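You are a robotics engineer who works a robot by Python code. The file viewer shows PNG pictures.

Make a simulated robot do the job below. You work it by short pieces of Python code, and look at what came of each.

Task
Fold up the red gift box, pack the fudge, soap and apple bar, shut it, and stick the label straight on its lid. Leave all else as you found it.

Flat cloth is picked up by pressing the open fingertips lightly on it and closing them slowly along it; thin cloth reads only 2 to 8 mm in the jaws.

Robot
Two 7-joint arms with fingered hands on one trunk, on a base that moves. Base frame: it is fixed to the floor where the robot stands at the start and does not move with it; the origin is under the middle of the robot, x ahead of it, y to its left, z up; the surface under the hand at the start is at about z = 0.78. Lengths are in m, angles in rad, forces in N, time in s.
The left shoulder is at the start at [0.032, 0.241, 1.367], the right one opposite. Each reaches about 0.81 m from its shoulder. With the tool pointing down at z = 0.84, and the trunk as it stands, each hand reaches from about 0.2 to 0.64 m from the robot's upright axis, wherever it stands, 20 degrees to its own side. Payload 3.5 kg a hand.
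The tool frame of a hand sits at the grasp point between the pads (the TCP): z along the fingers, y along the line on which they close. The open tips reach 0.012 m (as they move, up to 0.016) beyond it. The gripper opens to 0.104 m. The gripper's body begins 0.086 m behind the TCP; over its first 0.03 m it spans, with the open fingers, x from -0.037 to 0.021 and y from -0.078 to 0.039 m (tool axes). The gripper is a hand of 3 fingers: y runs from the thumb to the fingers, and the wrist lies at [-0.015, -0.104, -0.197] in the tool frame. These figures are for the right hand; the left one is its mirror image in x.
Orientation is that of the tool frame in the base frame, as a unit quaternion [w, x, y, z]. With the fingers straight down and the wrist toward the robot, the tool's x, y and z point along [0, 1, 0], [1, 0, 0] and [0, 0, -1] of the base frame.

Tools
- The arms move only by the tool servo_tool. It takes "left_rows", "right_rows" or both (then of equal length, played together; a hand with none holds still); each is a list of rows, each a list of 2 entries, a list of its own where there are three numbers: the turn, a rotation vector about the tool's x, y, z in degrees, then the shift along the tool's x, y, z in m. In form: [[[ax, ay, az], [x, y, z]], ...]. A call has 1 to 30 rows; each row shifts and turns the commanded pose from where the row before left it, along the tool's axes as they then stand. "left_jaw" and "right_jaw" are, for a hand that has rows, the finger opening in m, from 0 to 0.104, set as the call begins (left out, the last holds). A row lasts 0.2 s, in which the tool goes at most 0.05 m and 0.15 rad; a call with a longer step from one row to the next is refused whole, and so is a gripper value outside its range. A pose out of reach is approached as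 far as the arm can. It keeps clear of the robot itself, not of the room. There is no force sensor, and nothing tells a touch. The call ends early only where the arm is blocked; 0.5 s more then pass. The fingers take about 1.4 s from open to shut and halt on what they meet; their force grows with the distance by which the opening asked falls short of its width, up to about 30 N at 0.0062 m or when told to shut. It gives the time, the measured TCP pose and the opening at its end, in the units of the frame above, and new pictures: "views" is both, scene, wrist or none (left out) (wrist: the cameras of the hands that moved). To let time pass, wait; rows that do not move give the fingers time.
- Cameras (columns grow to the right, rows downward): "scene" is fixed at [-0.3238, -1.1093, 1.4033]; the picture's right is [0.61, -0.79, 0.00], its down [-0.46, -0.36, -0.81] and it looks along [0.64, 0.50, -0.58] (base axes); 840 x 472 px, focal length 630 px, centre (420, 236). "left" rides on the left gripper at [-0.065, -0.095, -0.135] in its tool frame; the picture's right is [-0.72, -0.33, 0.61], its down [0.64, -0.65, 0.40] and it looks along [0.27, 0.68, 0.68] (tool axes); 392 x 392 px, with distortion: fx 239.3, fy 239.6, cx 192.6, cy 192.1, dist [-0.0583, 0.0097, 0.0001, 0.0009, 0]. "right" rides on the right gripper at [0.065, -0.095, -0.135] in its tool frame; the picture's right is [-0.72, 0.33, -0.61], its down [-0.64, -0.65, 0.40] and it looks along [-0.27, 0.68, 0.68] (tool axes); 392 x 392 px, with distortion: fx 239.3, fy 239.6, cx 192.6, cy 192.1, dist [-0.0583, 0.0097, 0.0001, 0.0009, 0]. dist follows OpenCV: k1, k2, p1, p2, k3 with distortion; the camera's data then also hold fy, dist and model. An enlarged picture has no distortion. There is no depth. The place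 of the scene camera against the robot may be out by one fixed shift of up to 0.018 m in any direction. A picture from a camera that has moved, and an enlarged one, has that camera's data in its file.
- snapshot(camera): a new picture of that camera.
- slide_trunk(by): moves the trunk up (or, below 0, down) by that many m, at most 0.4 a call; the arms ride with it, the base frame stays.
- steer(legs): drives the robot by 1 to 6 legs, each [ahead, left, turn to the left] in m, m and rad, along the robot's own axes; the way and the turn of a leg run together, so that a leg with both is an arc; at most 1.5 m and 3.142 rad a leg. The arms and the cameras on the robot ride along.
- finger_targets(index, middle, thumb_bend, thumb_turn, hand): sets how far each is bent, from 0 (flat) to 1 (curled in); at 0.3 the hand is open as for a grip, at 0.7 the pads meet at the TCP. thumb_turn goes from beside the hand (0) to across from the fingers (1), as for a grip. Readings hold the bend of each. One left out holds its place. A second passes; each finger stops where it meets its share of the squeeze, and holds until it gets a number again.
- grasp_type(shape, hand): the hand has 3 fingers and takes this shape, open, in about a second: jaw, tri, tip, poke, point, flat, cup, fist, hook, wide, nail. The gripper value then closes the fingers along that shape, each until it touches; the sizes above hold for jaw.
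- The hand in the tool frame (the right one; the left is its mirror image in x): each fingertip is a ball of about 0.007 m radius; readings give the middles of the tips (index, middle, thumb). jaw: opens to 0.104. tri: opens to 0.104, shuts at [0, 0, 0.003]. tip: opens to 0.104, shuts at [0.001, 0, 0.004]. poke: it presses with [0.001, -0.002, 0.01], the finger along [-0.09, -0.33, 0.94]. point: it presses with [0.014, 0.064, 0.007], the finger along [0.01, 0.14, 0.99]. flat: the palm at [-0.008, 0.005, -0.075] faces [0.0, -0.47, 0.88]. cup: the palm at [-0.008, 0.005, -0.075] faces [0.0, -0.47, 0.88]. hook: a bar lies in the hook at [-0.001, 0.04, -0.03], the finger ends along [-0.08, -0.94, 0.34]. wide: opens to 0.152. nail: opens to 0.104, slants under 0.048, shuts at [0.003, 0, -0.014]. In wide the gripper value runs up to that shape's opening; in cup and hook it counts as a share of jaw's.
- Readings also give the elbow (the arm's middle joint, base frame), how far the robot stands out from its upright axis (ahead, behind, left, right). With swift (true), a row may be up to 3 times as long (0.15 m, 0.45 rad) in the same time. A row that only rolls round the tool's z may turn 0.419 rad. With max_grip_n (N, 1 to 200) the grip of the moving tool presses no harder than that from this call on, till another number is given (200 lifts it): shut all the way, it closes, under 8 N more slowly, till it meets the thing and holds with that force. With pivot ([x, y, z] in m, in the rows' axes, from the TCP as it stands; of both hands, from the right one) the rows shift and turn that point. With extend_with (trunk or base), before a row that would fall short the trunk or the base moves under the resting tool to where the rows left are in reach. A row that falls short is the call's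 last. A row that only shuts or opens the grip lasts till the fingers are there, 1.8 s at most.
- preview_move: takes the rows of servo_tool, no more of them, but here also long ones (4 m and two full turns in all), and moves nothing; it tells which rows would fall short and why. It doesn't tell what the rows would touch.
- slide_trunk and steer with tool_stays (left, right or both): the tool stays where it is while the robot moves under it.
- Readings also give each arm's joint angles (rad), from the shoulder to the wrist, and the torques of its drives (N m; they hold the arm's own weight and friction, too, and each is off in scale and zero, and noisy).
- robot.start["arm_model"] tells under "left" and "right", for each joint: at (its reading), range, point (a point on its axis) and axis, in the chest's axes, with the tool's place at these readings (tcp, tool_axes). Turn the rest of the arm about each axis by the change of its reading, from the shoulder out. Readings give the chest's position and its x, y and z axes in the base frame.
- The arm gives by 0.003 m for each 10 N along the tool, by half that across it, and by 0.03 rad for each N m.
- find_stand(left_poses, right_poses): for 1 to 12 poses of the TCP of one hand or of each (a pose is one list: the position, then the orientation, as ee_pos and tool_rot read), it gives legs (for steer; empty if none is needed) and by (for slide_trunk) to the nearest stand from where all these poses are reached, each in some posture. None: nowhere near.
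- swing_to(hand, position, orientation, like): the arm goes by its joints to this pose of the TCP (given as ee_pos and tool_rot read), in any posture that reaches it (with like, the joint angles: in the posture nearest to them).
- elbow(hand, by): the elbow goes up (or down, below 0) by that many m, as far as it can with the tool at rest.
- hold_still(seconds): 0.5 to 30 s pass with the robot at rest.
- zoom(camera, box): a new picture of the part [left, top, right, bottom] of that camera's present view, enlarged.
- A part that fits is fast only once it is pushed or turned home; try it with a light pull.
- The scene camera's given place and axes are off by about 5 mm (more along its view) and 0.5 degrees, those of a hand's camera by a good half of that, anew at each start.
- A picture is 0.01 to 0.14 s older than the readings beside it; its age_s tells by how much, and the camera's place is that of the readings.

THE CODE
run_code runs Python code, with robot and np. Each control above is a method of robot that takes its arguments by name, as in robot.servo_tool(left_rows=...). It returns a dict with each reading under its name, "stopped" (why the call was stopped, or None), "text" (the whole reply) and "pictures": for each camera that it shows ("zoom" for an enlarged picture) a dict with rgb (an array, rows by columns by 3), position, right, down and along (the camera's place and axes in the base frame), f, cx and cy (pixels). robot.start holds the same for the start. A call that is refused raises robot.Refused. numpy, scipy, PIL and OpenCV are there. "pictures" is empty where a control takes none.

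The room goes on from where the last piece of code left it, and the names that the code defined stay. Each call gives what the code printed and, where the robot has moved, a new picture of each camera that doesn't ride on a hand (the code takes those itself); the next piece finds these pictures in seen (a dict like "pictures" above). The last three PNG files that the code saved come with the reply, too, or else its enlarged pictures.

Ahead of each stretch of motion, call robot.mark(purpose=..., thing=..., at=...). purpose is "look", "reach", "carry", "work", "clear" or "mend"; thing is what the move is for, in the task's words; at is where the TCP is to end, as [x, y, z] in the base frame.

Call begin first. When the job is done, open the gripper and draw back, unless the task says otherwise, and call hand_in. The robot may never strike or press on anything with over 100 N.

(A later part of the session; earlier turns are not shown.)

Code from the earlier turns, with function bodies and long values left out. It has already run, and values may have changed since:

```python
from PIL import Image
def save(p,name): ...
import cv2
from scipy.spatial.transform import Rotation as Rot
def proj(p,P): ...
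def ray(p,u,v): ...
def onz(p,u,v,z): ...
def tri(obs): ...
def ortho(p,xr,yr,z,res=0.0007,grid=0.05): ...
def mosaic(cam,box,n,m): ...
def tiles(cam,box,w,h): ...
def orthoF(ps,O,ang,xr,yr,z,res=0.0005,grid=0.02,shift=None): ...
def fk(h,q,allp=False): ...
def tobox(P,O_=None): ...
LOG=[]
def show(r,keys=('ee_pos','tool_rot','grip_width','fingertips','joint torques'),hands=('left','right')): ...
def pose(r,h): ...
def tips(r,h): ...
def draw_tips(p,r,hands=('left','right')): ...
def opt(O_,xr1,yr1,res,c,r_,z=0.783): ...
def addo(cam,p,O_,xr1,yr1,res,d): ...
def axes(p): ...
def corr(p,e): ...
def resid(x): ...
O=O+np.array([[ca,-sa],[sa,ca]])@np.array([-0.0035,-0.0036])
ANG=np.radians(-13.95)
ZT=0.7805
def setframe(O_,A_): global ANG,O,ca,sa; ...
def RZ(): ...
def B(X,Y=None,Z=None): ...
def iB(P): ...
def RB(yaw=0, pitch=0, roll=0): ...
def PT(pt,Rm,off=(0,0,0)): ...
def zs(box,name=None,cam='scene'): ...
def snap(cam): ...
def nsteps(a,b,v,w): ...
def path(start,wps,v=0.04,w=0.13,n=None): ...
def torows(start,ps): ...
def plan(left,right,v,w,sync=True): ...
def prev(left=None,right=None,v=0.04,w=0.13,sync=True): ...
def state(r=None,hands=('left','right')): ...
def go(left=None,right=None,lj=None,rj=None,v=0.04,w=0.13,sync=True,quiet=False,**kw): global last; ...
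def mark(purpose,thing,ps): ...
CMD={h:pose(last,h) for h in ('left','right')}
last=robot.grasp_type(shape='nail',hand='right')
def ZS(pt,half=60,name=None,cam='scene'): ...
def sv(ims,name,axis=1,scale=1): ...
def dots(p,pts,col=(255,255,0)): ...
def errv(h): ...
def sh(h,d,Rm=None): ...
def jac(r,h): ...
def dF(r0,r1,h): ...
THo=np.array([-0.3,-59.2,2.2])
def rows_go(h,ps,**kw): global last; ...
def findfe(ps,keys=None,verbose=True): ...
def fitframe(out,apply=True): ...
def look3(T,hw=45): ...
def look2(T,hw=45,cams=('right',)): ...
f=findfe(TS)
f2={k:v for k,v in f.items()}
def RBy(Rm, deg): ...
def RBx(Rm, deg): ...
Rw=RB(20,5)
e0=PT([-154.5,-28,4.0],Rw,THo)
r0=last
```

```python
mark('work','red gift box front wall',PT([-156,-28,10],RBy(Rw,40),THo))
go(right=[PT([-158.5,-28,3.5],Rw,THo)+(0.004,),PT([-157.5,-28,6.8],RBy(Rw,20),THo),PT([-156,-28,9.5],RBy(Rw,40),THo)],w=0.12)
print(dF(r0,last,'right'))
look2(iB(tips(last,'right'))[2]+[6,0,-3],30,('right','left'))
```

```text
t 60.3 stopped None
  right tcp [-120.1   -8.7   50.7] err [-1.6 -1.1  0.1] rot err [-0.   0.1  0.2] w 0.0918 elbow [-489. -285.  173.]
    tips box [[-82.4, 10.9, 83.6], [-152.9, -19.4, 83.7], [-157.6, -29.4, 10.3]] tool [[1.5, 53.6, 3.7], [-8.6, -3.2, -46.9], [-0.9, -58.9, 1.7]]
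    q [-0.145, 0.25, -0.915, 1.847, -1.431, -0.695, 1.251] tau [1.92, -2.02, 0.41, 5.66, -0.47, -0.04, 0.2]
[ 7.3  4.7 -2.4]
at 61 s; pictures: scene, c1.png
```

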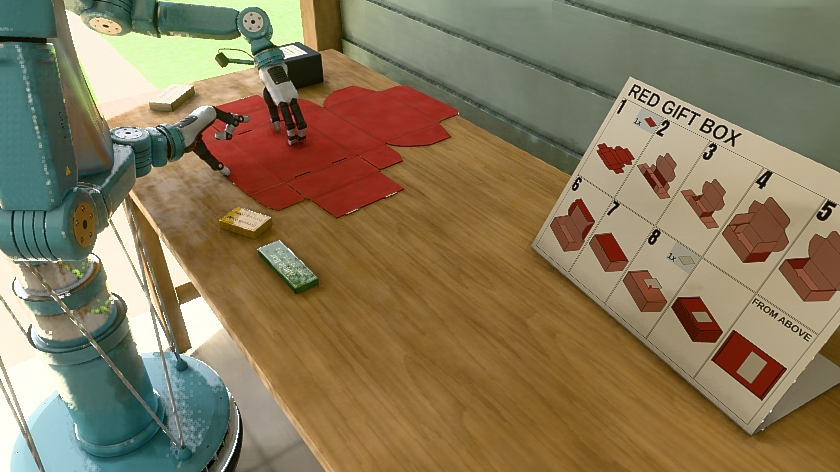

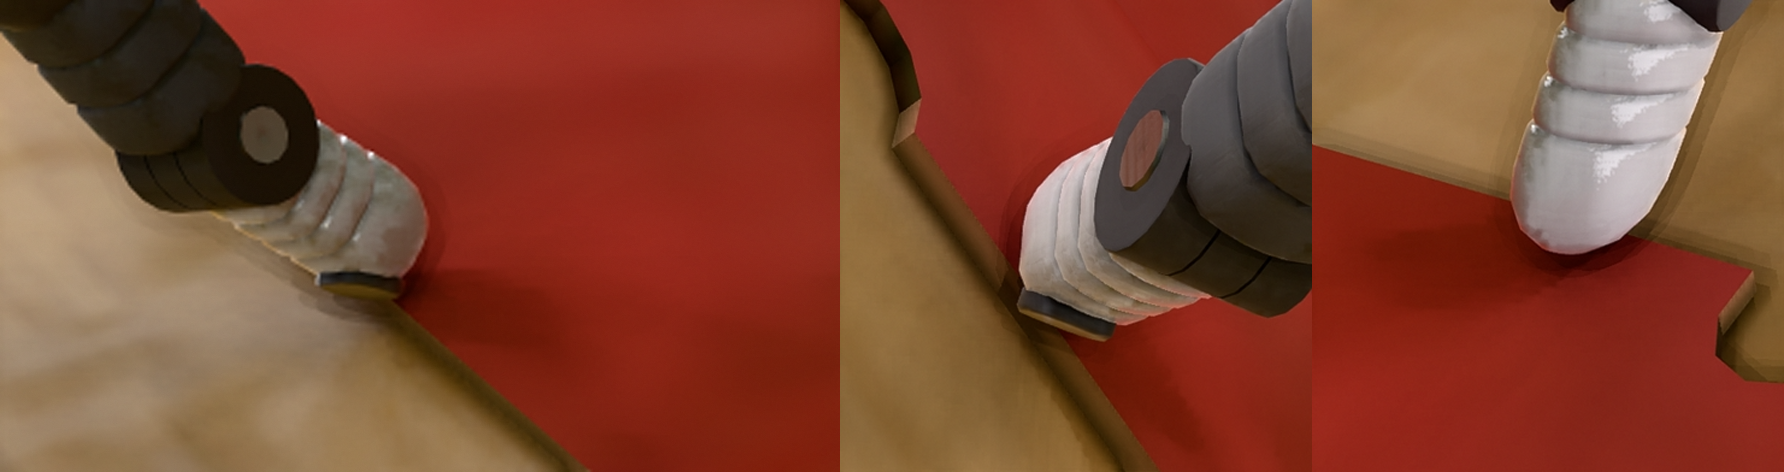

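```python
TS=tiles('scene',[60,30,480,340],140,79)
f=findfe(TS)
Image.fromarray(orthoF(TS,O,ANG,(-0.42,0.42),(-0.5,0.56),ZT,res=0.0008,grid=0.05)).save('oS.png')
TSall=TS
```

```text
{'sLF': [0.1, 1.0], 'sRB': [-0.3, 0.2], 'sRF': [-0.0, 0.5], 'tLB': [0.2, 2.0], 'tRB': [-0.3, -0.1], 'tRF': [-0.0, 0.1]}
at 64 s; pictures: oS.png
```

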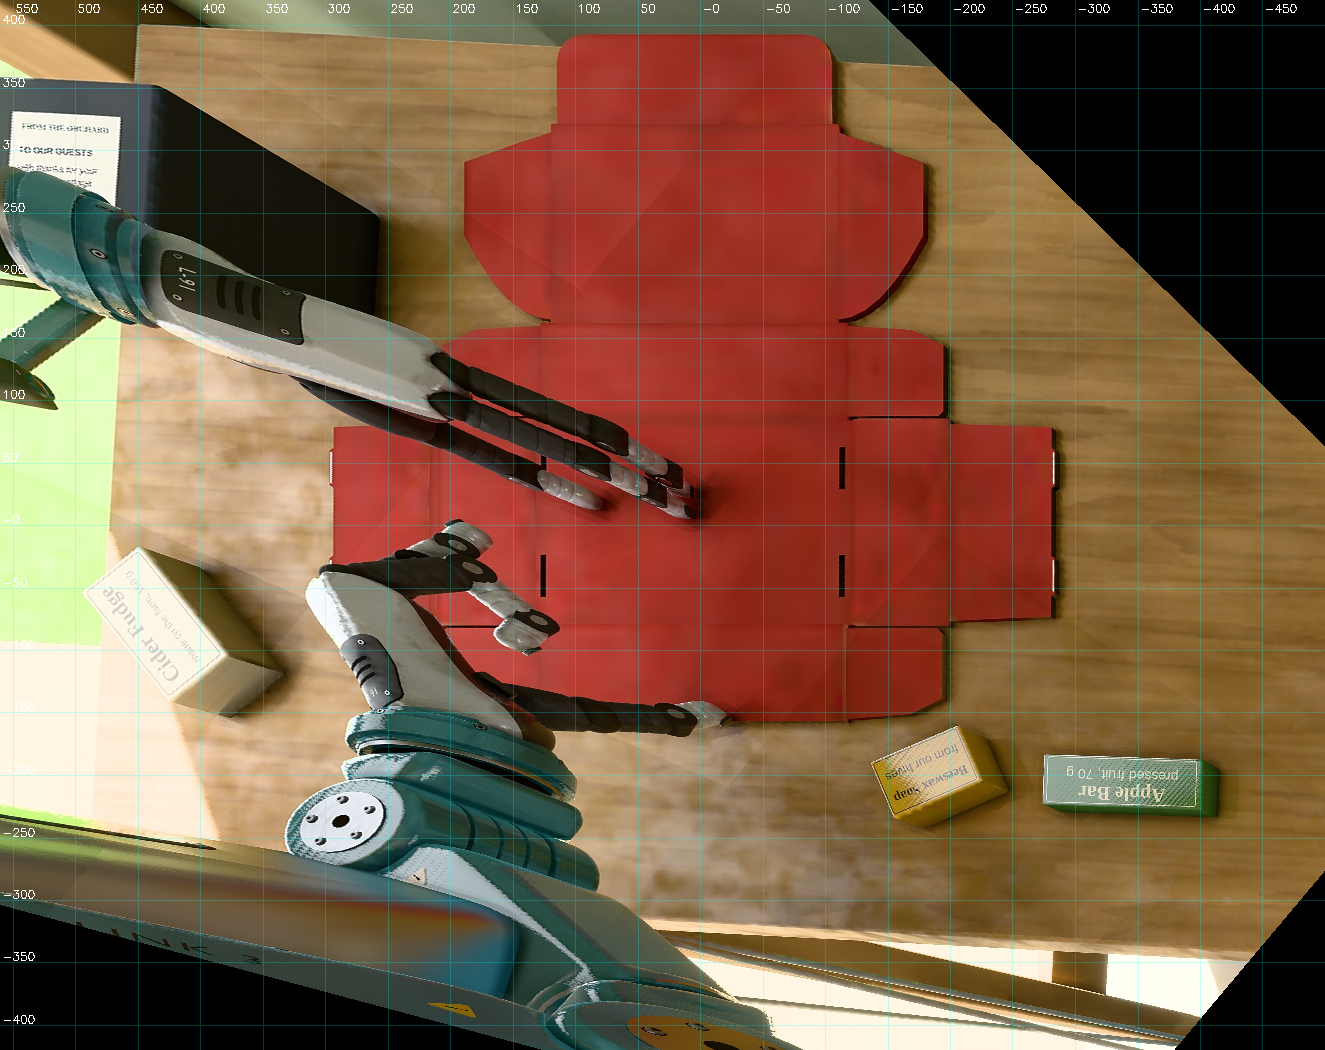

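```python
Rs=RB(24,0)
g=PT([-205.5,-206,14],Rs)
mark('reach','soap',g)
last=robot.grasp_type(shape='jaw',hand='right')
go(left=[sh('left',[0,0,5.5])],right=[PT([-150,-60,72],RBy(RB(21,3),28)),PT([-203,-195,62],Rs),PT([-205.5,-206,45],Rs)],rj=0.072,v=0.04,w=0.14)
cor=[[-199,-162,17],[-171,-230,17],[-212,-250,17],[-240,-182,17]]
p=ZS([-205,-206,15],80); q=ZS([-205,-206,15],60,cam='right')
sv([np.hstack([dots(p,cor),cv2.resize(dots(q,cor),(472,472))])],'c1.png')
```

```text
t 67.5 stopped None
  left tcp [11.5 38.7 13.8] err [ 1.3 -1.1  2.9] rot err [-0.  -0.1 -0.1] w 0.0578 elbow [-201.  288.  262.]
    tips box [[4.4, 2.5, 9.6], [22.3, 1.9, 10.9], [12.6, 76.1, 11.1]] tool [[-6.3, 36.4, 4.2], [11.6, 36.6, 2.9], [0.3, -37.4, 2.7]]
    q [0.876, 0.222, -0.951, 1.037, 1.311, -1.127, -1.129] tau [7.77, 0.71, 0.68, 0.9, -0.39, -0.19, 0.05]
  right tcp [-207.2 -207.6   44.4] err [-1.7 -1.6 -0.6] rot err [-0.2  0.1 -0.1] w 0.0718 elbow [-458. -478.  296.]
    tips box [[-170.1, -185.3, 40.9], [-163.8, -200.3, 40.7], [-247.4, -225.3, 41.4]] tool [[5.2, 43.0, 3.6], [-11.1, 42.6, 3.8], [0.3, -43.9, 2.9]]
    q [-0.187, 1.028, -0.609, 2.405, 0.136, -0.935, 0.714] tau [2.51, 4.94, 2.43, 5.47, -0.14, 0.37, 0.17]
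at 67 s; pictures: scene, c1.png
```

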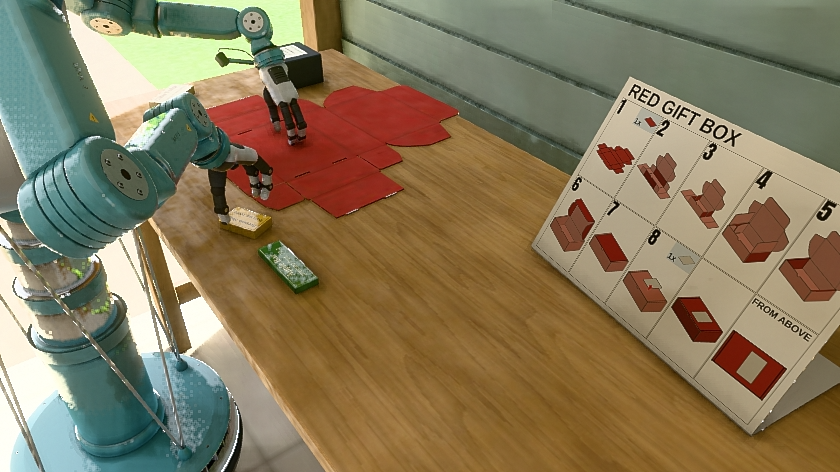

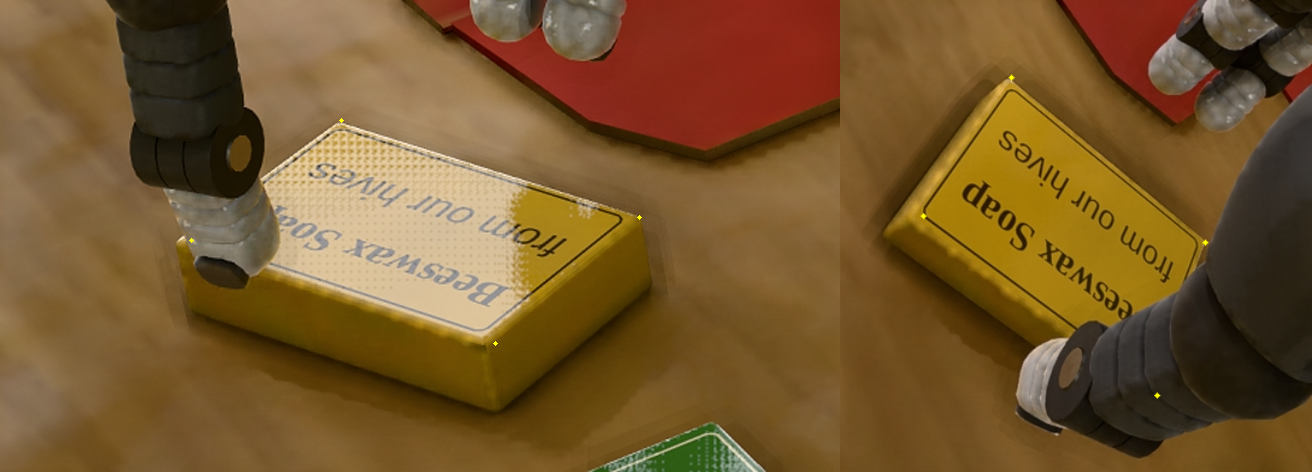

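```python
def grip(h,w,n=None,rows=1):
    global last
    kw={h+'_rows':[[[0,0,0],[0,0,0]]]*rows,h+'_jaw':w}
    if n is not None: kw['max_grip_n']=n
    last=robot.servo_tool(**kw); LOG.append(last); print('grip',h,last[h+'_grip_width'],last['stopped'],'t',last['t'])
g=PT([-205,-205,14.5],Rs)
go(right=[g],v=0.015,quiet=True)
grip('right',0.0,8)
state(hands=('right',))
```

```text
grip right 0.0444 None t 70.4
t 70.4 stopped None
  right tcp [-205.6 -205.7   15.6] err [-0.6 -0.7  1.1] rot err [-0.2  0.1  0. ] w 0.0444 elbow [-467. -472.  281.]
    tips box [[-182.5, -188.8, 12.6], [-176.1, -205.1, 11.4], [-234.5, -217.9, 12.2]] tool [[6.0, 28.0, 3.1], [-11.4, 27.2, 4.3], [0.6, -31.3, 3.3]]
    q [-0.19, 0.97, -0.639, 2.299, 0.094, -0.866, 0.689] tau [1.79, 4.16, 2.29, 5.27, -0.28, 0.54, 0.15]
at 70 s; pictures: scene
```

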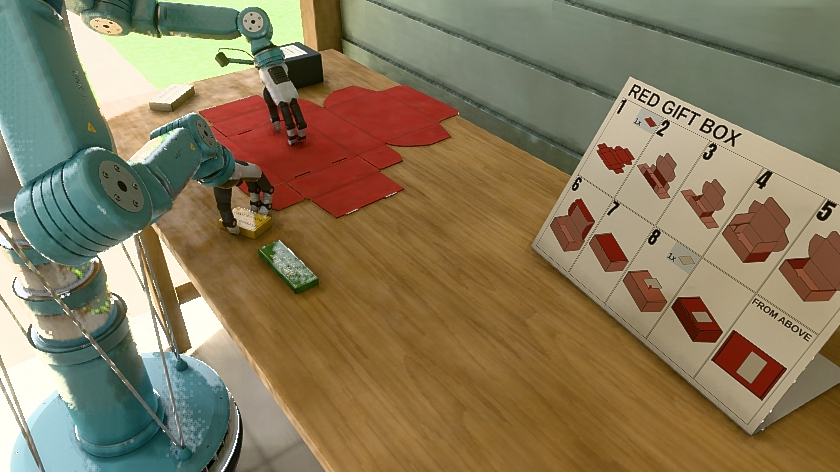

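```python
g=PT([-115,-395,15.2],RB(0))
mark('carry','soap',g)
go(right=[PT([-200,-215,50],RB(22)),PT([-125,-380,48],RB(3)),PT([-115,-395,24],RB(0))+(0.02,),g+(0.008,)],v=0.04)
look2([-115,-395,10],70)
SOAP=B(-115,-395,0)
```

```text
t 72.7 stopped None
  right tcp [-113.  -395.3   15.6] err [ 2.  -0.3  0.4] rot err [-0.2  0.  -0.1] w 0.0431 elbow [-438. -510.  349.]
    tips box [[-85.0, -389.3, 12.6], [-85.8, -406.7, 11.4], [-144.3, -394.7, 12.2]] tool [[6.0, 28.0, 3.1], [-11.4, 27.2, 4.3], [0.6, -31.3, 3.3]]
    q [-0.168, 1.211, -0.396, 1.934, 0.407, -0.616, 0.88] tau [4.08, 8.56, 4.33, 3.5, -0.16, 0.43, 0.12]
at 73 s; pictures: scene, c1.png
```

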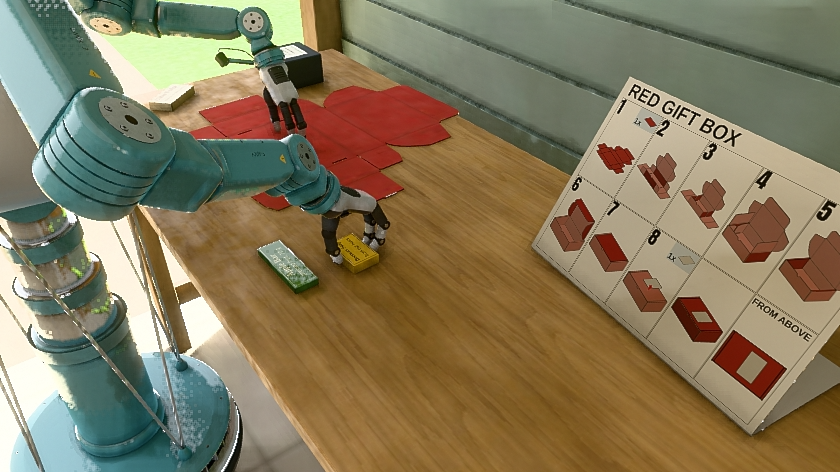

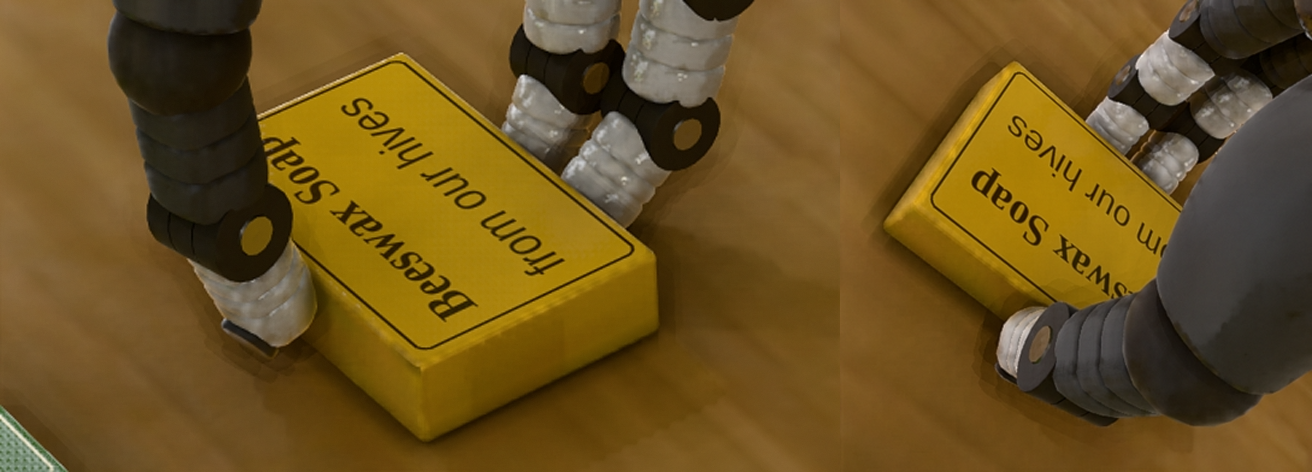

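```python
mark('clear','soap',PT([-115,-395,60],RB(0)))
grip('right',0.066,200)
go(right=[PT([-115,-395,45],RB(0)),PT([-150,-330,75],RB(5))],v=0.035,quiet=True)
mark('carry','red gift box',sh('left',[-188,22,0]))
go(left=[sh('left',[-188,22,0])],v=0.018)
Oold,Aold=O.copy(),ANG
setframe(B(-185,22,0)[:2],ANG)
TS=tiles('scene',[60,60,420,300],140,79)
f=findfe(TS)
Image.fromarray(orthoF(TS,O,ANG,(-0.25,0.42),(-0.46,0.46),ZT+0.0032,res=0.0007,grid=0.05)).save('oS.png')
```

```text
grip right 0.0643 None t 74.1
t 77.9 stopped None
  left tcp [-174.3   60.4   14.7] err [ 3.5 -1.5  3.8] rot err [ 0.   0.3 -0.1] w 0.0591 elbow [-313.  399.  228.]
    tips box [[-179.6, 23.5, 10.3], [-163.4, 23.5, 11.8], [-171.7, 97.9, 11.7]] tool [[-4.6, 37.0, 4.3], [11.6, 36.6, 2.9], [1.8, -37.6, 3.0]]
    q [0.49, 0.614, -1.04, 1.93, 1.004, -1.042, -0.634] tau [3.24, 3.74, -0.09, 1.27, 0.43, -0.95, 0.14]
{}
at 78 s; pictures: scene, oS.png
```

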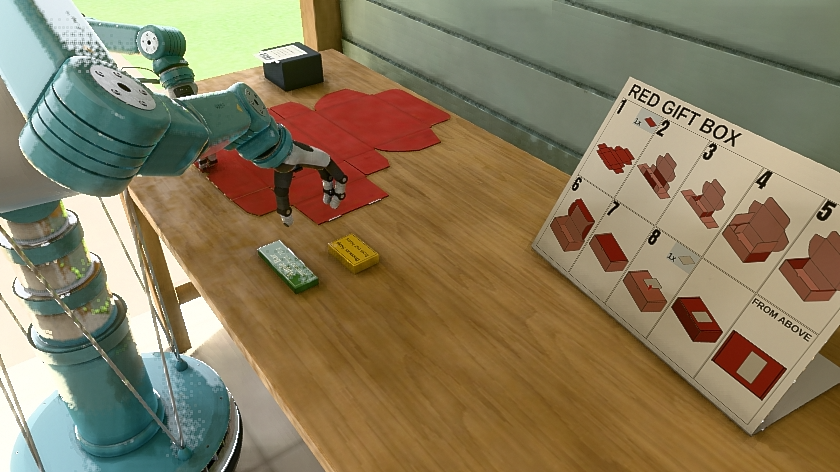

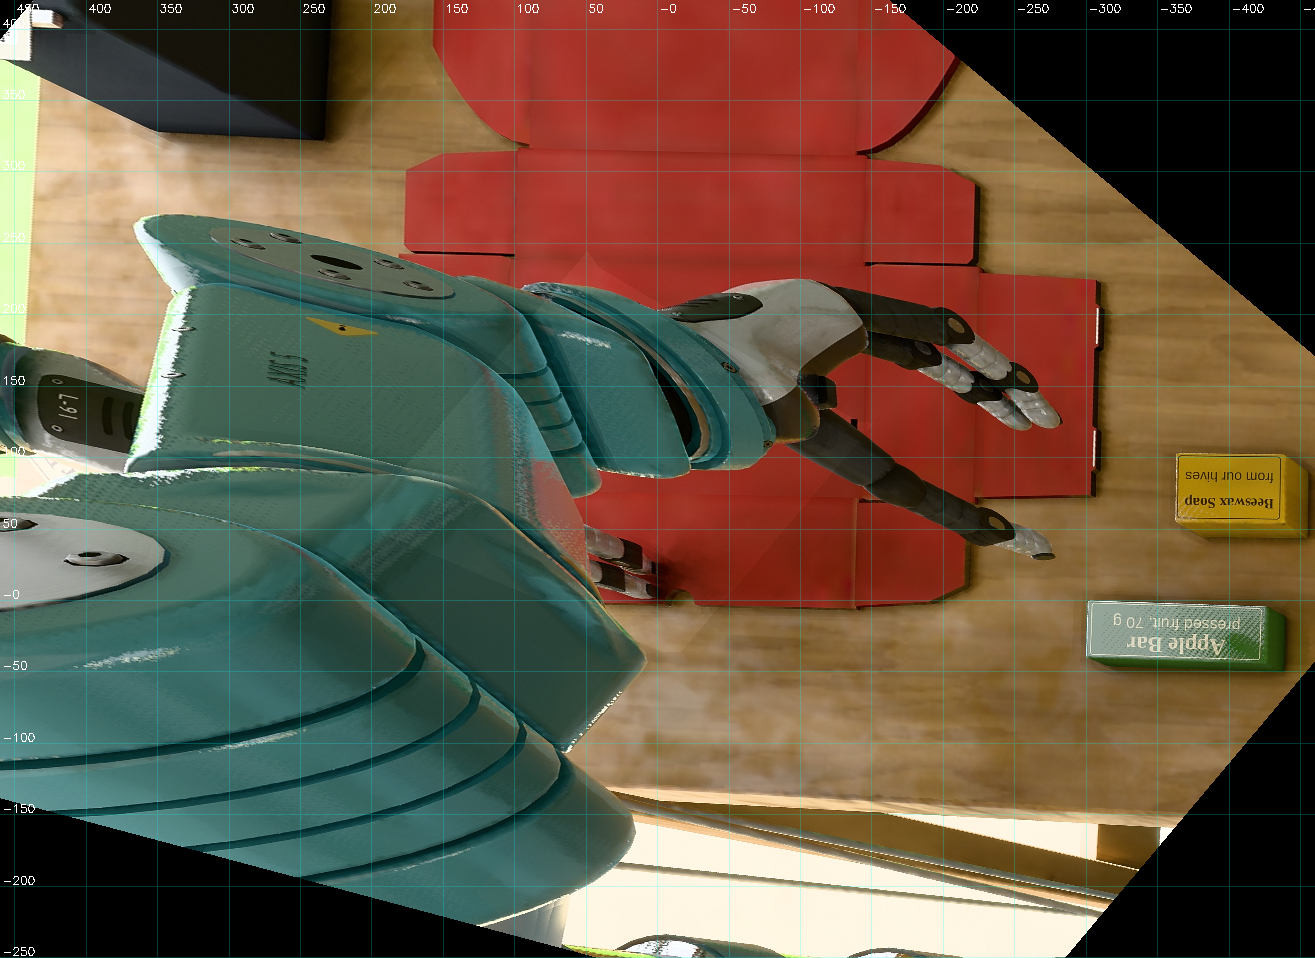

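```python
setframe(B(154,-21,0)[:2],ANG+np.radians(-1))
TS=tiles('scene',[170,70,480,240],140,79)
f=findfe(TS); fitframe(f)
findfe(tiles('right',[0,0,260,300],130,130))
state()
def iBold(P): 
    d=(np.asarray(P)[:2]-Oold)*1000; return np.array([np.cos(Aold)*d[0]+np.sin(Aold)*d[1],-np.sin(Aold)*d[0]+np.cos(Aold)*d[1]])
def Bold(X,Y,Z=0): return np.array([Oold[0]+(np.cos(Aold)*X-np.sin(Aold)*Y)/1000,Oold[1]+(np.sin(Aold)*X+np.cos(Aold)*Y)/1000,ZT+Z/1000])
print(iBold(B(0,0,0)),np.degrees(ANG-Aold),'target',iB(Bold(-185,22)))
Image.fromarray(orthoF(TS,O,ANG,(-0.25,0.42),(-0.36,0.36),ZT+0.0032,res=0.0008,grid=0.05)).save('oS.png')
```

```text
{'tRB': [0.3, 0.5], 'tRF': [0.4, 1.1]}
shift [2.6 0.8] turn -0.44 res 0.0
{'sRB': [-0.2, 3.7], 'sRF': [-0.6, 3.8], 'tRB': [-0.3, 1.6], 'tRF': [0.3, 1.2]}
t 77.9 stopped None
  left tcp [-147.3   54.9   14.7] err [ 3.5 -1.4  3.8] rot err [ 0.   0.3 -0.1] w 0.0591 elbow [-294.  390.  228.]
    tips box [[-151.7, 17.9, 10.3], [-135.5, 18.4, 11.8], [-145.6, 92.5, 11.7]] tool [[-4.6, 37.0, 4.3], [11.6, 36.6, 2.9], [1.8, -37.6, 3.0]]
    q [0.49, 0.614, -1.04, 1.93, 1.004, -1.042, -0.634] tau [3.24, 3.74, -0.09, 1.27, 0.43, -0.95, 0.14]
  right tcp [-111.  -333.7   74.2] err [ 2.1  1.  -0.8] rot err [-0.1 -0.1  0.2] w 0.0644 elbow [-402. -535.  376.]
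    tips box [[-72.1, -323.6, 70.6], [-69.5, -339.9, 71.0], [-151.7, -338.3, 70.9]] tool [[5.8, 39.8, 3.7], [-10.7, 40.6, 3.3], [-0.1, -40.9, 3.2]]
    q [-0.311, 1.325, -0.293, 2.293, 0.312, -0.813, 1.044] tau [3.78, 6.55, 3.85, 3.79, -0.34, 0.28, 0.13]
[-28.41952474   1.7587446 ] -1.4441070635410342 target [-157.04085816   16.28872378    0.        ]
at 78 s; pictures: oS.png
```

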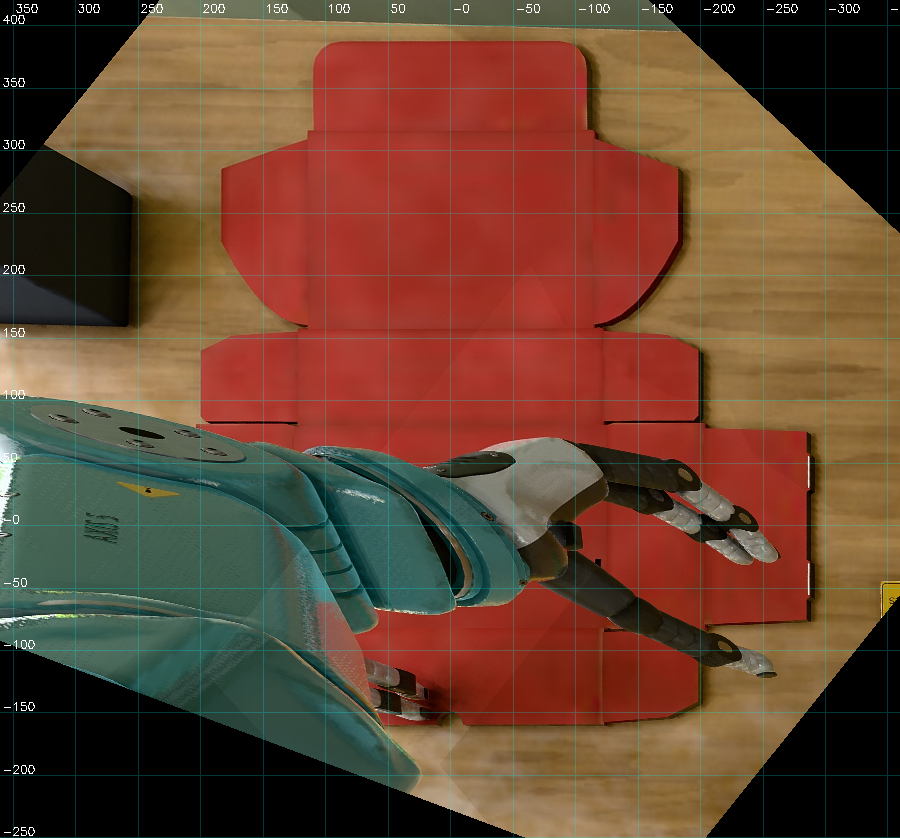

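```python
setframe(B(-1.7,1.5,0)[:2],ANG+np.radians(0.34))
Rl=RB(-50); Rr=RB(0)
gl=PT([102,245,11],Rl); gr=PT([99,-218,11],Rr)
Lw=[PT([-140,62,40],RB(-88)),PT([85,230,42],Rl),PT([102,245,24],Rl)+(0.02,),gl+(0.008,)]
Rw_=[PT([85,-225,45],Rr),PT([99,-218,24],Rr)+(0.02,),gr+(0.008,)]
prev(left=Lw,right=Rw_)
mark('reach','red gift box',gl)
go(left=Lw,right=Rw_,lj=0.004,rj=0.004)
a_=ZS([85,245,5],45,cam='left'); b_=ZS([85,-210,5],45,cam='right'); sv([a_,b_],'c1.png',scale=1.6)
```

```text
11 rows: every row is in reach
left fingertips at the last pose, as now bent (base frame): [[0.589, 0.012, 0.786], [0.603, 0.02, 0.787], [0.562, 0.082, 0.787]]
right fingertips at the last pose, as now bent (base frame): [[0.503, -0.405, 0.787], [0.499, -0.422, 0.787], [0.423, -0.392, 0.788]]
t 80.6 stopped None
  left tcp [103.6 246.2  11.3] err [1.6 1.2 0.3] rot err [ 0.  -0.1 -0. ] w 0.0045 elbow [-219.  384.  271.]
    tips box [[103.8, 236.4, 7.5], [118.2, 246.7, 7.2], [97.4, 254.2, 7.8]] tool [[-6.2, 7.6, 3.8], [11.4, 9.0, 4.1], [0.3, -10.1, 3.5]]
    q [0.761, 0.562, -0.726, 1.084, 1.278, -0.925, -0.81] tau [10.04, 3.9, 2.27, 2.3, 0.05, 0.3, 0.02]
  right tcp [  99.8 -218.5   10.6] err [ 0.8 -0.5 -0.4] rot err [-0.1  0.3  0. ] w 0.0054 elbow [-255. -363.  225.]
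    tips box [[107.3, -212.4, 7.8], [107.1, -229.9, 7.5], [92.6, -218.4, 8.4]] tool [[6.1, 7.5, 2.8], [-11.4, 7.3, 3.1], [0.1, -7.2, 2.2]]
    q [0.559, 0.459, -0.668, 1.463, 0.267, -1.04, 0.632] tau [9.3, 1.63, 2.54, 4.55, -0.09, 0.08, 0.17]
at 81 s; pictures: scene, c1.png
```

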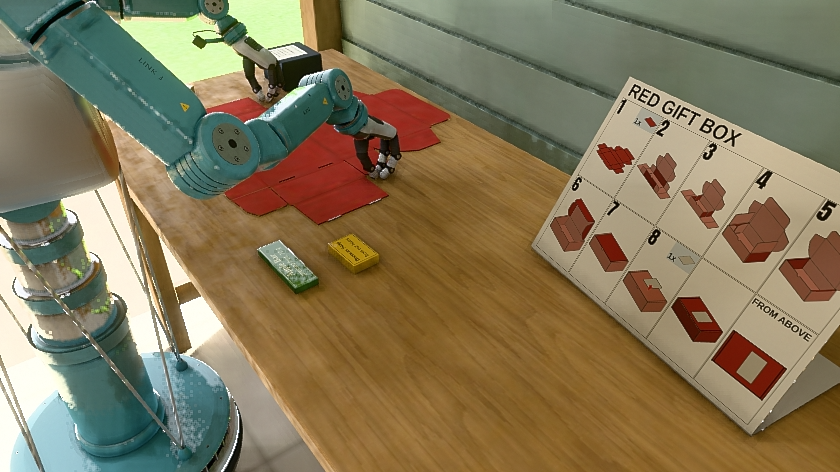

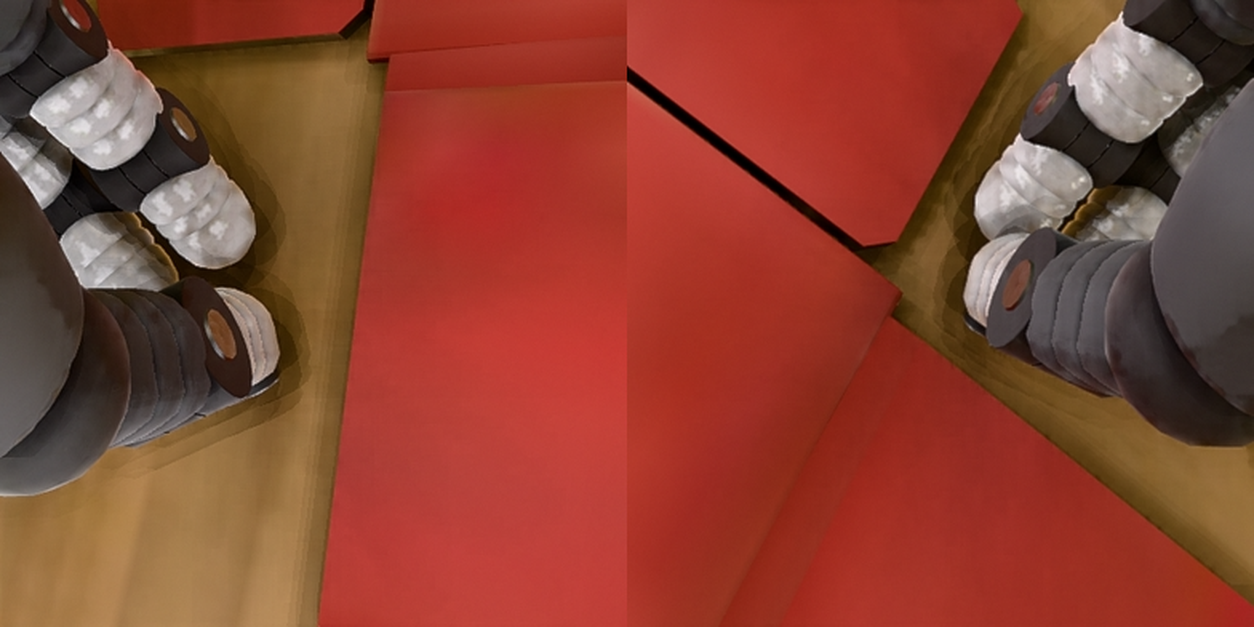

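```python
mark('carry','red gift box',sh('left',[-173,16,-0.8]))
go(left=[sh('left',[-15,0,-0.8])+(0.01,),sh('left',[-173,16,-0.8])],right=[sh('right',[-10,7,-0.6])+(0.0082,),sh('right',[-168,23,-0.6])],v=0.02)
setframe(B(-157,16,0)[:2],ANG)
TS=tiles('scene',[100,60,440,280],140,79)
f=findfe(TS)
findfe(tiles('right',[0,0,260,300],130,130)); findfe(tiles('left',[130,0,392,392],130,130))
Image.fromarray(orthoF(TS,O,ANG,(-0.25,0.42),(-0.46,0.46),ZT+0.0032,res=0.0007,grid=0.05)).save('oS.png')
```

```text
t 83.1 stopped None
  left tcp [-68.7 261.   11.7] err [ 2.3 -0.   1.5] rot err [-0.2  0.2 -0.1] w 0.0038 elbow [-355.  482.  297.]
    tips box [[-68.6, 251.2, 7.9], [-54.2, 261.4, 7.7], [-75.8, 268.8, 8.5]] tool [[-6.2, 7.6, 3.8], [11.4, 9.0, 4.1], [-0.4, -10.5, 3.2]]
    q [0.241, 1.016, -0.672, 1.859, 1.124, -0.707, -0.401] tau [3.89, 7.75, 2.83, 1.64, 0.15, -0.15, 0.05]
  right tcp [ -66.4 -196.    12.3] err [ 2.6 -1.   1.9] rot err [-0.3  0.  -0.1] w 0.0046 elbow [-371. -409.  212.]
    tips box [[-57.3, -190.3, 7.9], [-58.3, -207.5, 8.3], [-77.0, -196.3, 9.1]] tool [[5.7, 9.1, 4.5], [-11.5, 8.1, 4.0], [-0.2, -10.6, 3.1]]
    q [0.108, 0.63, -0.672, 2.082, -0.003, -1.22, 0.892] tau [3.13, 2.86, 1.56, 4.16, 0.08, -0.05, 0.04]
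{'sLF': [-2.0, 0.1], 'sRB': [-4.2, -1.7], 'tLB': [-0.8, -0.0], 'tRB': [-5.6, -2.1], 'tRF': [-5.5, -1.1]}
{}
{'sLB': [-2.8, 2.7], 'tLB': [-0.4, 1.8]}
at 83 s; pictures: scene, oS.png
```

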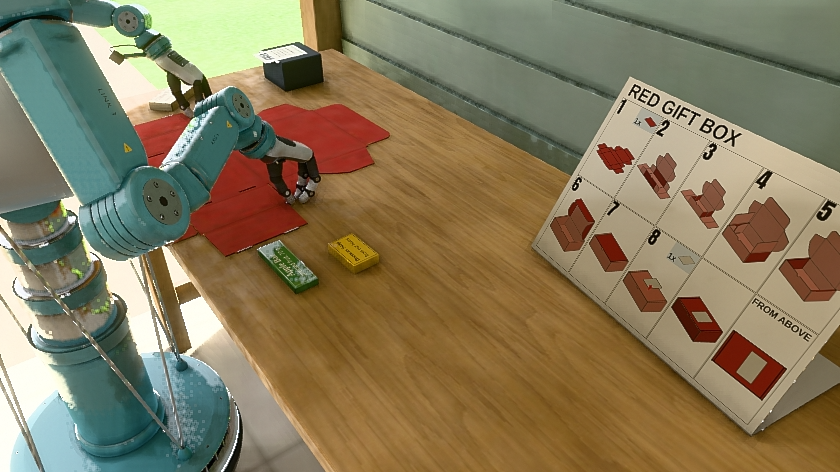

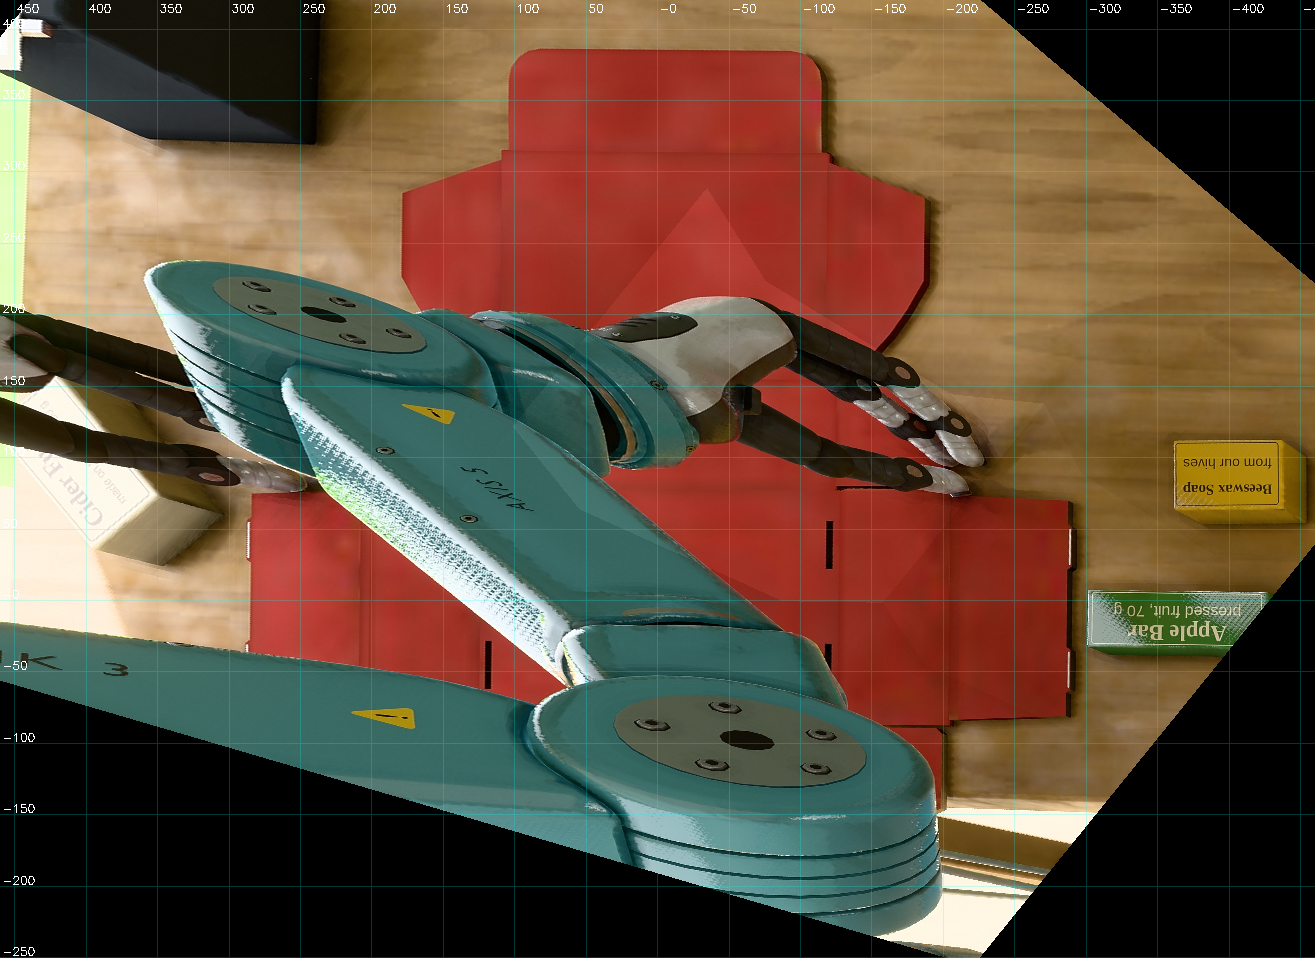

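```python
f['tLB']=(f['tLB'][0],f['tLB'][1]-2); f['sLF']=(f['sLF'][0],f['sLF'][1]-1); fitframe(f)
def rob(): 
    x,y,h=last['robot x, y, heading']; return iB([x,y,ZT])[:2].round(0),round(np.degrees(h-ANG),1)
print(rob())
def drive_to(Xb,Yb,stays=None,turn=0.0):
    global last
    x,y,h=last['robot x, y, heading']; d=B(Xb,Yb,0)[:2]-[x,y]
    leg=[float(np.cos(h)*d[0]+np.sin(h)*d[1]),float(-np.sin(h)*d[0]+np.cos(h)*d[1]),float(turn)]
    print('leg',np.round(leg,3))
    kw={} if stays is None else {'tool_stays':stays}
    last=robot.steer(legs=[leg],**kw); LOG.append(last); print(last['stopped'],rob())
def resync(hands=('left','right')):
    r=robot.preview_move(left_rows=[[[0,0,0],[0,0,0]]],right_rows=[[[0,0,0],[0,0,0]]]); print(r['text'])
    for h in hands:
        p,Rm=CMD[h]; print(h,'my cmd tips',(p+np.array(last[h+'_fingertips'])@Rm.T).round(4).tolist())
mark('carry','red gift box',sh('left',[-92,4,0]))
drive_to(-525,0,stays='both')
state(); resync()
```

```text
shift [-3.1 -1.5] turn -0.49 res 0.2
(array([-294.,  -22.]), np.float64(0.5))
leg [-0.231  0.024  0.   ]
None (array([-512.,   -0.]), np.float64(0.8))
t 88.5 stopped None
  left tcp [ 94.4 249.9  11.9] err [7.4 2.6 1.7] rot err [ 0.2 -0.1 -0.1] w 0.0036 elbow [-223.  322.  305.]
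    tips box [[95.9, 239.7, 7.6], [108.9, 250.5, 7.7], [87.3, 256.5, 8.8]] tool [[-5.5, 8.8, 4.3], [11.4, 9.0, 4.1], [-1.0, -9.6, 3.1]]
    q [1.012, 0.319, -0.707, 0.511, 1.351, -0.932, -1.121] tau [13.1, 2.43, 1.37, 2.38, 0.11, 0.52, 0.01]
  right tcp [ 103.1 -208.9   11.9] err [10.2 -0.2  1.5] rot err [-0.2  0.  -0.1] w 0.0045 elbow [-264. -318.  250.]
    tips box [[112.1, -203.1, 7.4], [111.3, -220.3, 7.9], [92.5, -209.2, 8.8]] tool [[5.7, 9.1, 4.5], [-11.5, 8.1, 4.0], [-0.2, -10.6, 3.1]]
    q [0.752, 0.333, -0.674, 1.101, 0.332, -0.923, 0.499] tau [9.42, 0.53, 1.96, 3.94, -0.12, 0.23, 0.09]
every row is in reach
left fingertips at the last pose, as now bent (base frame): [[0.42, 0.093, 0.788], [0.435, 0.1, 0.788], [0.416, 0.112, 0.789]]
right fingertips at the last pose, as now bent (base frame): [[0.325, -0.338, 0.788], [0.321, -0.354, 0.788], [0.304, -0.339, 0.789]]
left my cmd tips [[0.4111, 0.0941, 0.7864], [0.4263, 0.1014, 0.7866], [0.407, 0.1126, 0.7876]]
right my cmd tips [[0.3156, -0.3355, 0.7864], [0.3105, -0.352, 0.7869], [0.295, -0.3365, 0.7878]]
at 89 s; pictures: scene
```

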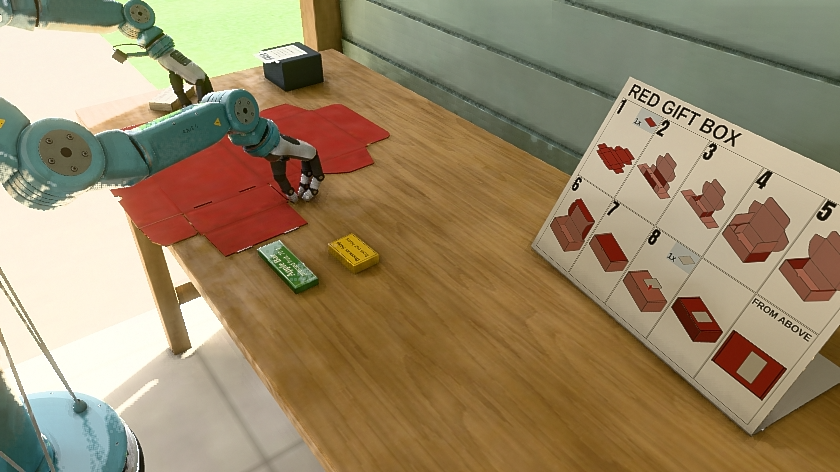

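```python
import re,json
def resync(hands=('left','right'),rot=True):
    r=robot.preview_move(left_rows=[[[0,0,0],[0,0,0]]],right_rows=[[[0,0,0],[0,0,0]]])
    for h in hands:
        m=re.search(h+r' fingertips at the last pose[^:]*: (\[\[.*\]\])',r['text']); T=np.array(json.loads(m.group(1)))
        Rm=pose(last,h)[1] if rot else CMD[h][1]
        p=(T-np.array(last[h+'_fingertips'])@Rm.T).mean(0); print(h,'cmd moved',(iB(p)-iB(CMD[h][0])).round(1)); CMD[h]=(p,Rm)
resync(); state()
TS=tiles('scene',[100,60,440,280],140,79)
f=findfe(TS)
findfe(tiles('right',[0,0,260,300],130,130)); findfe(tiles('left',[130,0,392,392],130,130))
Image.fromarray(orthoF(TS,O,ANG,(-0.22,0.2),(-0.46,0.46),ZT,res=0.0007,grid=0.05)).save('oS.png')
p=ZS([100,-210,10],50); sv([draw_tips(p,last)],'c1.png')
```

```text
left cmd moved [8.9 1.1 1.5]
right cmd moved [9.9 0.1 1.3]
t 88.5 stopped None
  left tcp [ 94.4 249.9  11.9] err [-1.5  1.5  0.2] rot err [0. 0. 0.] w 0.0036 elbow [-223.  322.  305.]
    tips box [[95.9, 239.7, 7.6], [108.9, 250.5, 7.7], [87.3, 256.5, 8.8]] tool [[-5.5, 8.8, 4.3], [11.4, 9.0, 4.1], [-1.0, -9.6, 3.1]]
    q [1.012, 0.319, -0.707, 0.511, 1.351, -0.932, -1.121] tau [13.1, 2.43, 1.37, 2.38, 0.11, 0.52, 0.01]
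  right tcp [ 103.1 -208.9   11.9] err [ 0.3 -0.3  0.2] rot err [0. 0. 0.] w 0.0045 elbow [-264. -318.  250.]
    tips box [[112.1, -203.1, 7.4], [111.3, -220.3, 7.9], [92.5, -209.2, 8.8]] tool [[5.7, 9.1, 4.5], [-11.5, 8.1, 4.0], [-0.2, -10.6, 3.1]]
    q [0.752, 0.333, -0.674, 1.101, 0.332, -0.923, 0.499] tau [9.42, 0.53, 1.96, 3.94, -0.12, 0.23, 0.09]
{'sRB': [-0.1, 0.3], 'sRF': [-0.0, 0.5], 'tLF': [-0.5, 2.2], 'tRB': [-0.0, -0.2], 'tRF': [0.2, -0.0]}
{}
{'sLB': [-2.4, 4.0], 'tLB': [-1.6, 3.7]}
at 89 s; pictures: scene, oS.png, c1.png
```

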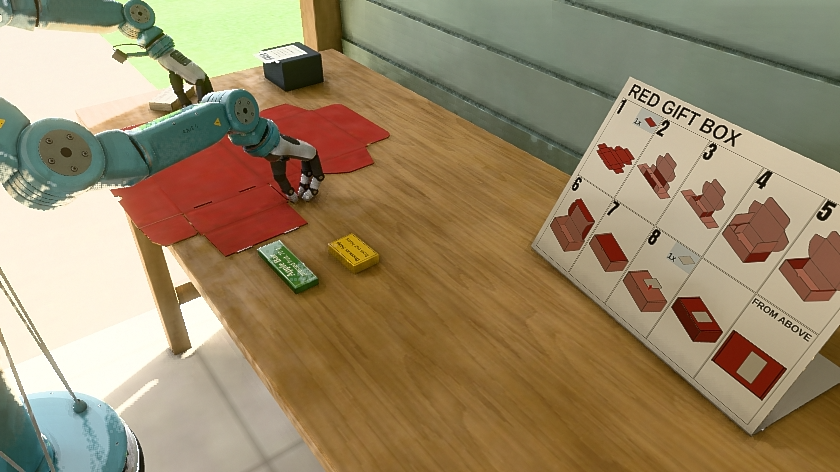

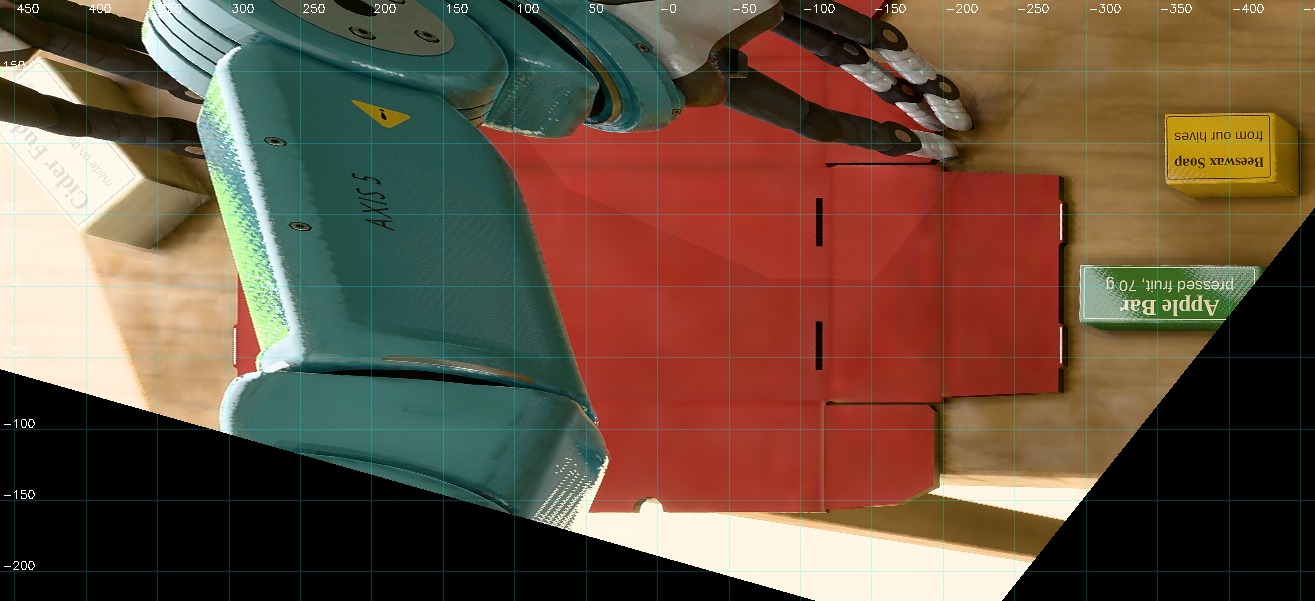

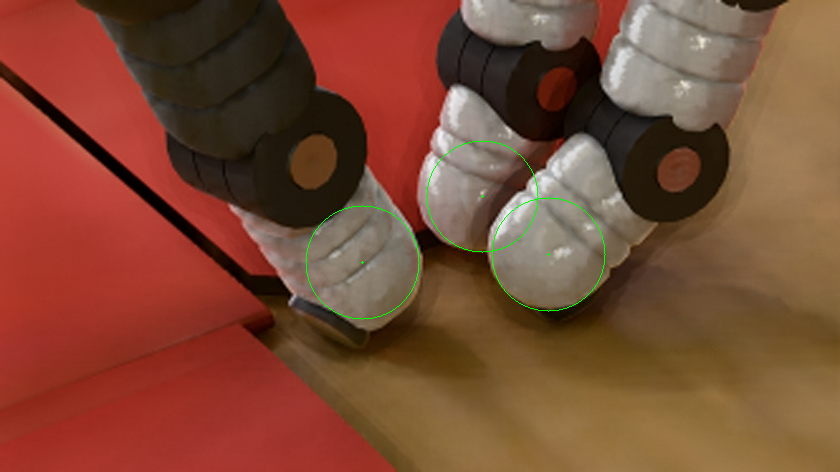

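```python
go(left=[sh('left',[-9,-1,-1.5])+(0.009,),sh('left',[-94,3,-1.5])],right=[sh('right',[-10,0,-1.3])+(0.01,),sh('right',[-95,4,-1.3])],v=0.016)
setframe(B(-85,4,0)[:2],ANG)
TS=tiles('scene',[60,60,420,300],140,79)
f=findfe(TS)
findfe(tiles('right',[0,0,260,300],130,130)); findfe(tiles('left',[130,0,392,392],130,130))
Image.fromarray(orthoF(TS,O,ANG,(-0.22,0.42),(-0.46,0.46),ZT,res=0.0007,grid=0.05)).save('oS.png')
```

```text
t 90.4 stopped None
  left tcp [  1.3 250.3  10.7] err [-0.6 -1.1  0.5] rot err [-0.2  0.1  0.1] w 0.0053 elbow [-321.  411.  261.]
    tips box [[2.2, 240.1, 6.9], [15.8, 250.8, 6.6], [-5.7, 258.0, 7.3]] tool [[-5.9, 8.3, 3.8], [11.4, 9.0, 4.1], [-0.3, -10.4, 3.4]]
    q [0.642, 0.654, -0.714, 1.314, 1.222, -0.908, -0.677] tau [9.26, 5.15, 3.72, 2.71, 0.33, 0.13, 0.07]
  right tcp [   9.5 -203.    12.1] err [1.7 1.6 1.7] rot err [-0.2  0.   0. ] w 0.0041 elbow [-335. -359.  220.]
    tips box [[18.5, -197.2, 7.7], [17.7, -214.4, 8.1], [0.9, -202.9, 9.3]] tool [[5.7, 9.1, 4.5], [-11.5, 8.1, 4.0], [0.2, -8.6, 2.8]]
    q [0.466, 0.482, -0.642, 1.602, 0.215, -1.089, 0.668] tau [6.77, 1.84, 1.92, 3.86, 0.19, -0.23, 0.07]
{'sRB': [1.5, 1.5], 'sRF': [1.7, 1.1], 'tLB': [-2.5, 3.3], 'tRB': [3.1, 1.0], 'tRF': [3.3, 0.4]}
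{}
{'sLB': [-3.5, 5.1], 'tLB': [-3.5, 3.2]}
at 90 s; pictures: scene, oS.png
```

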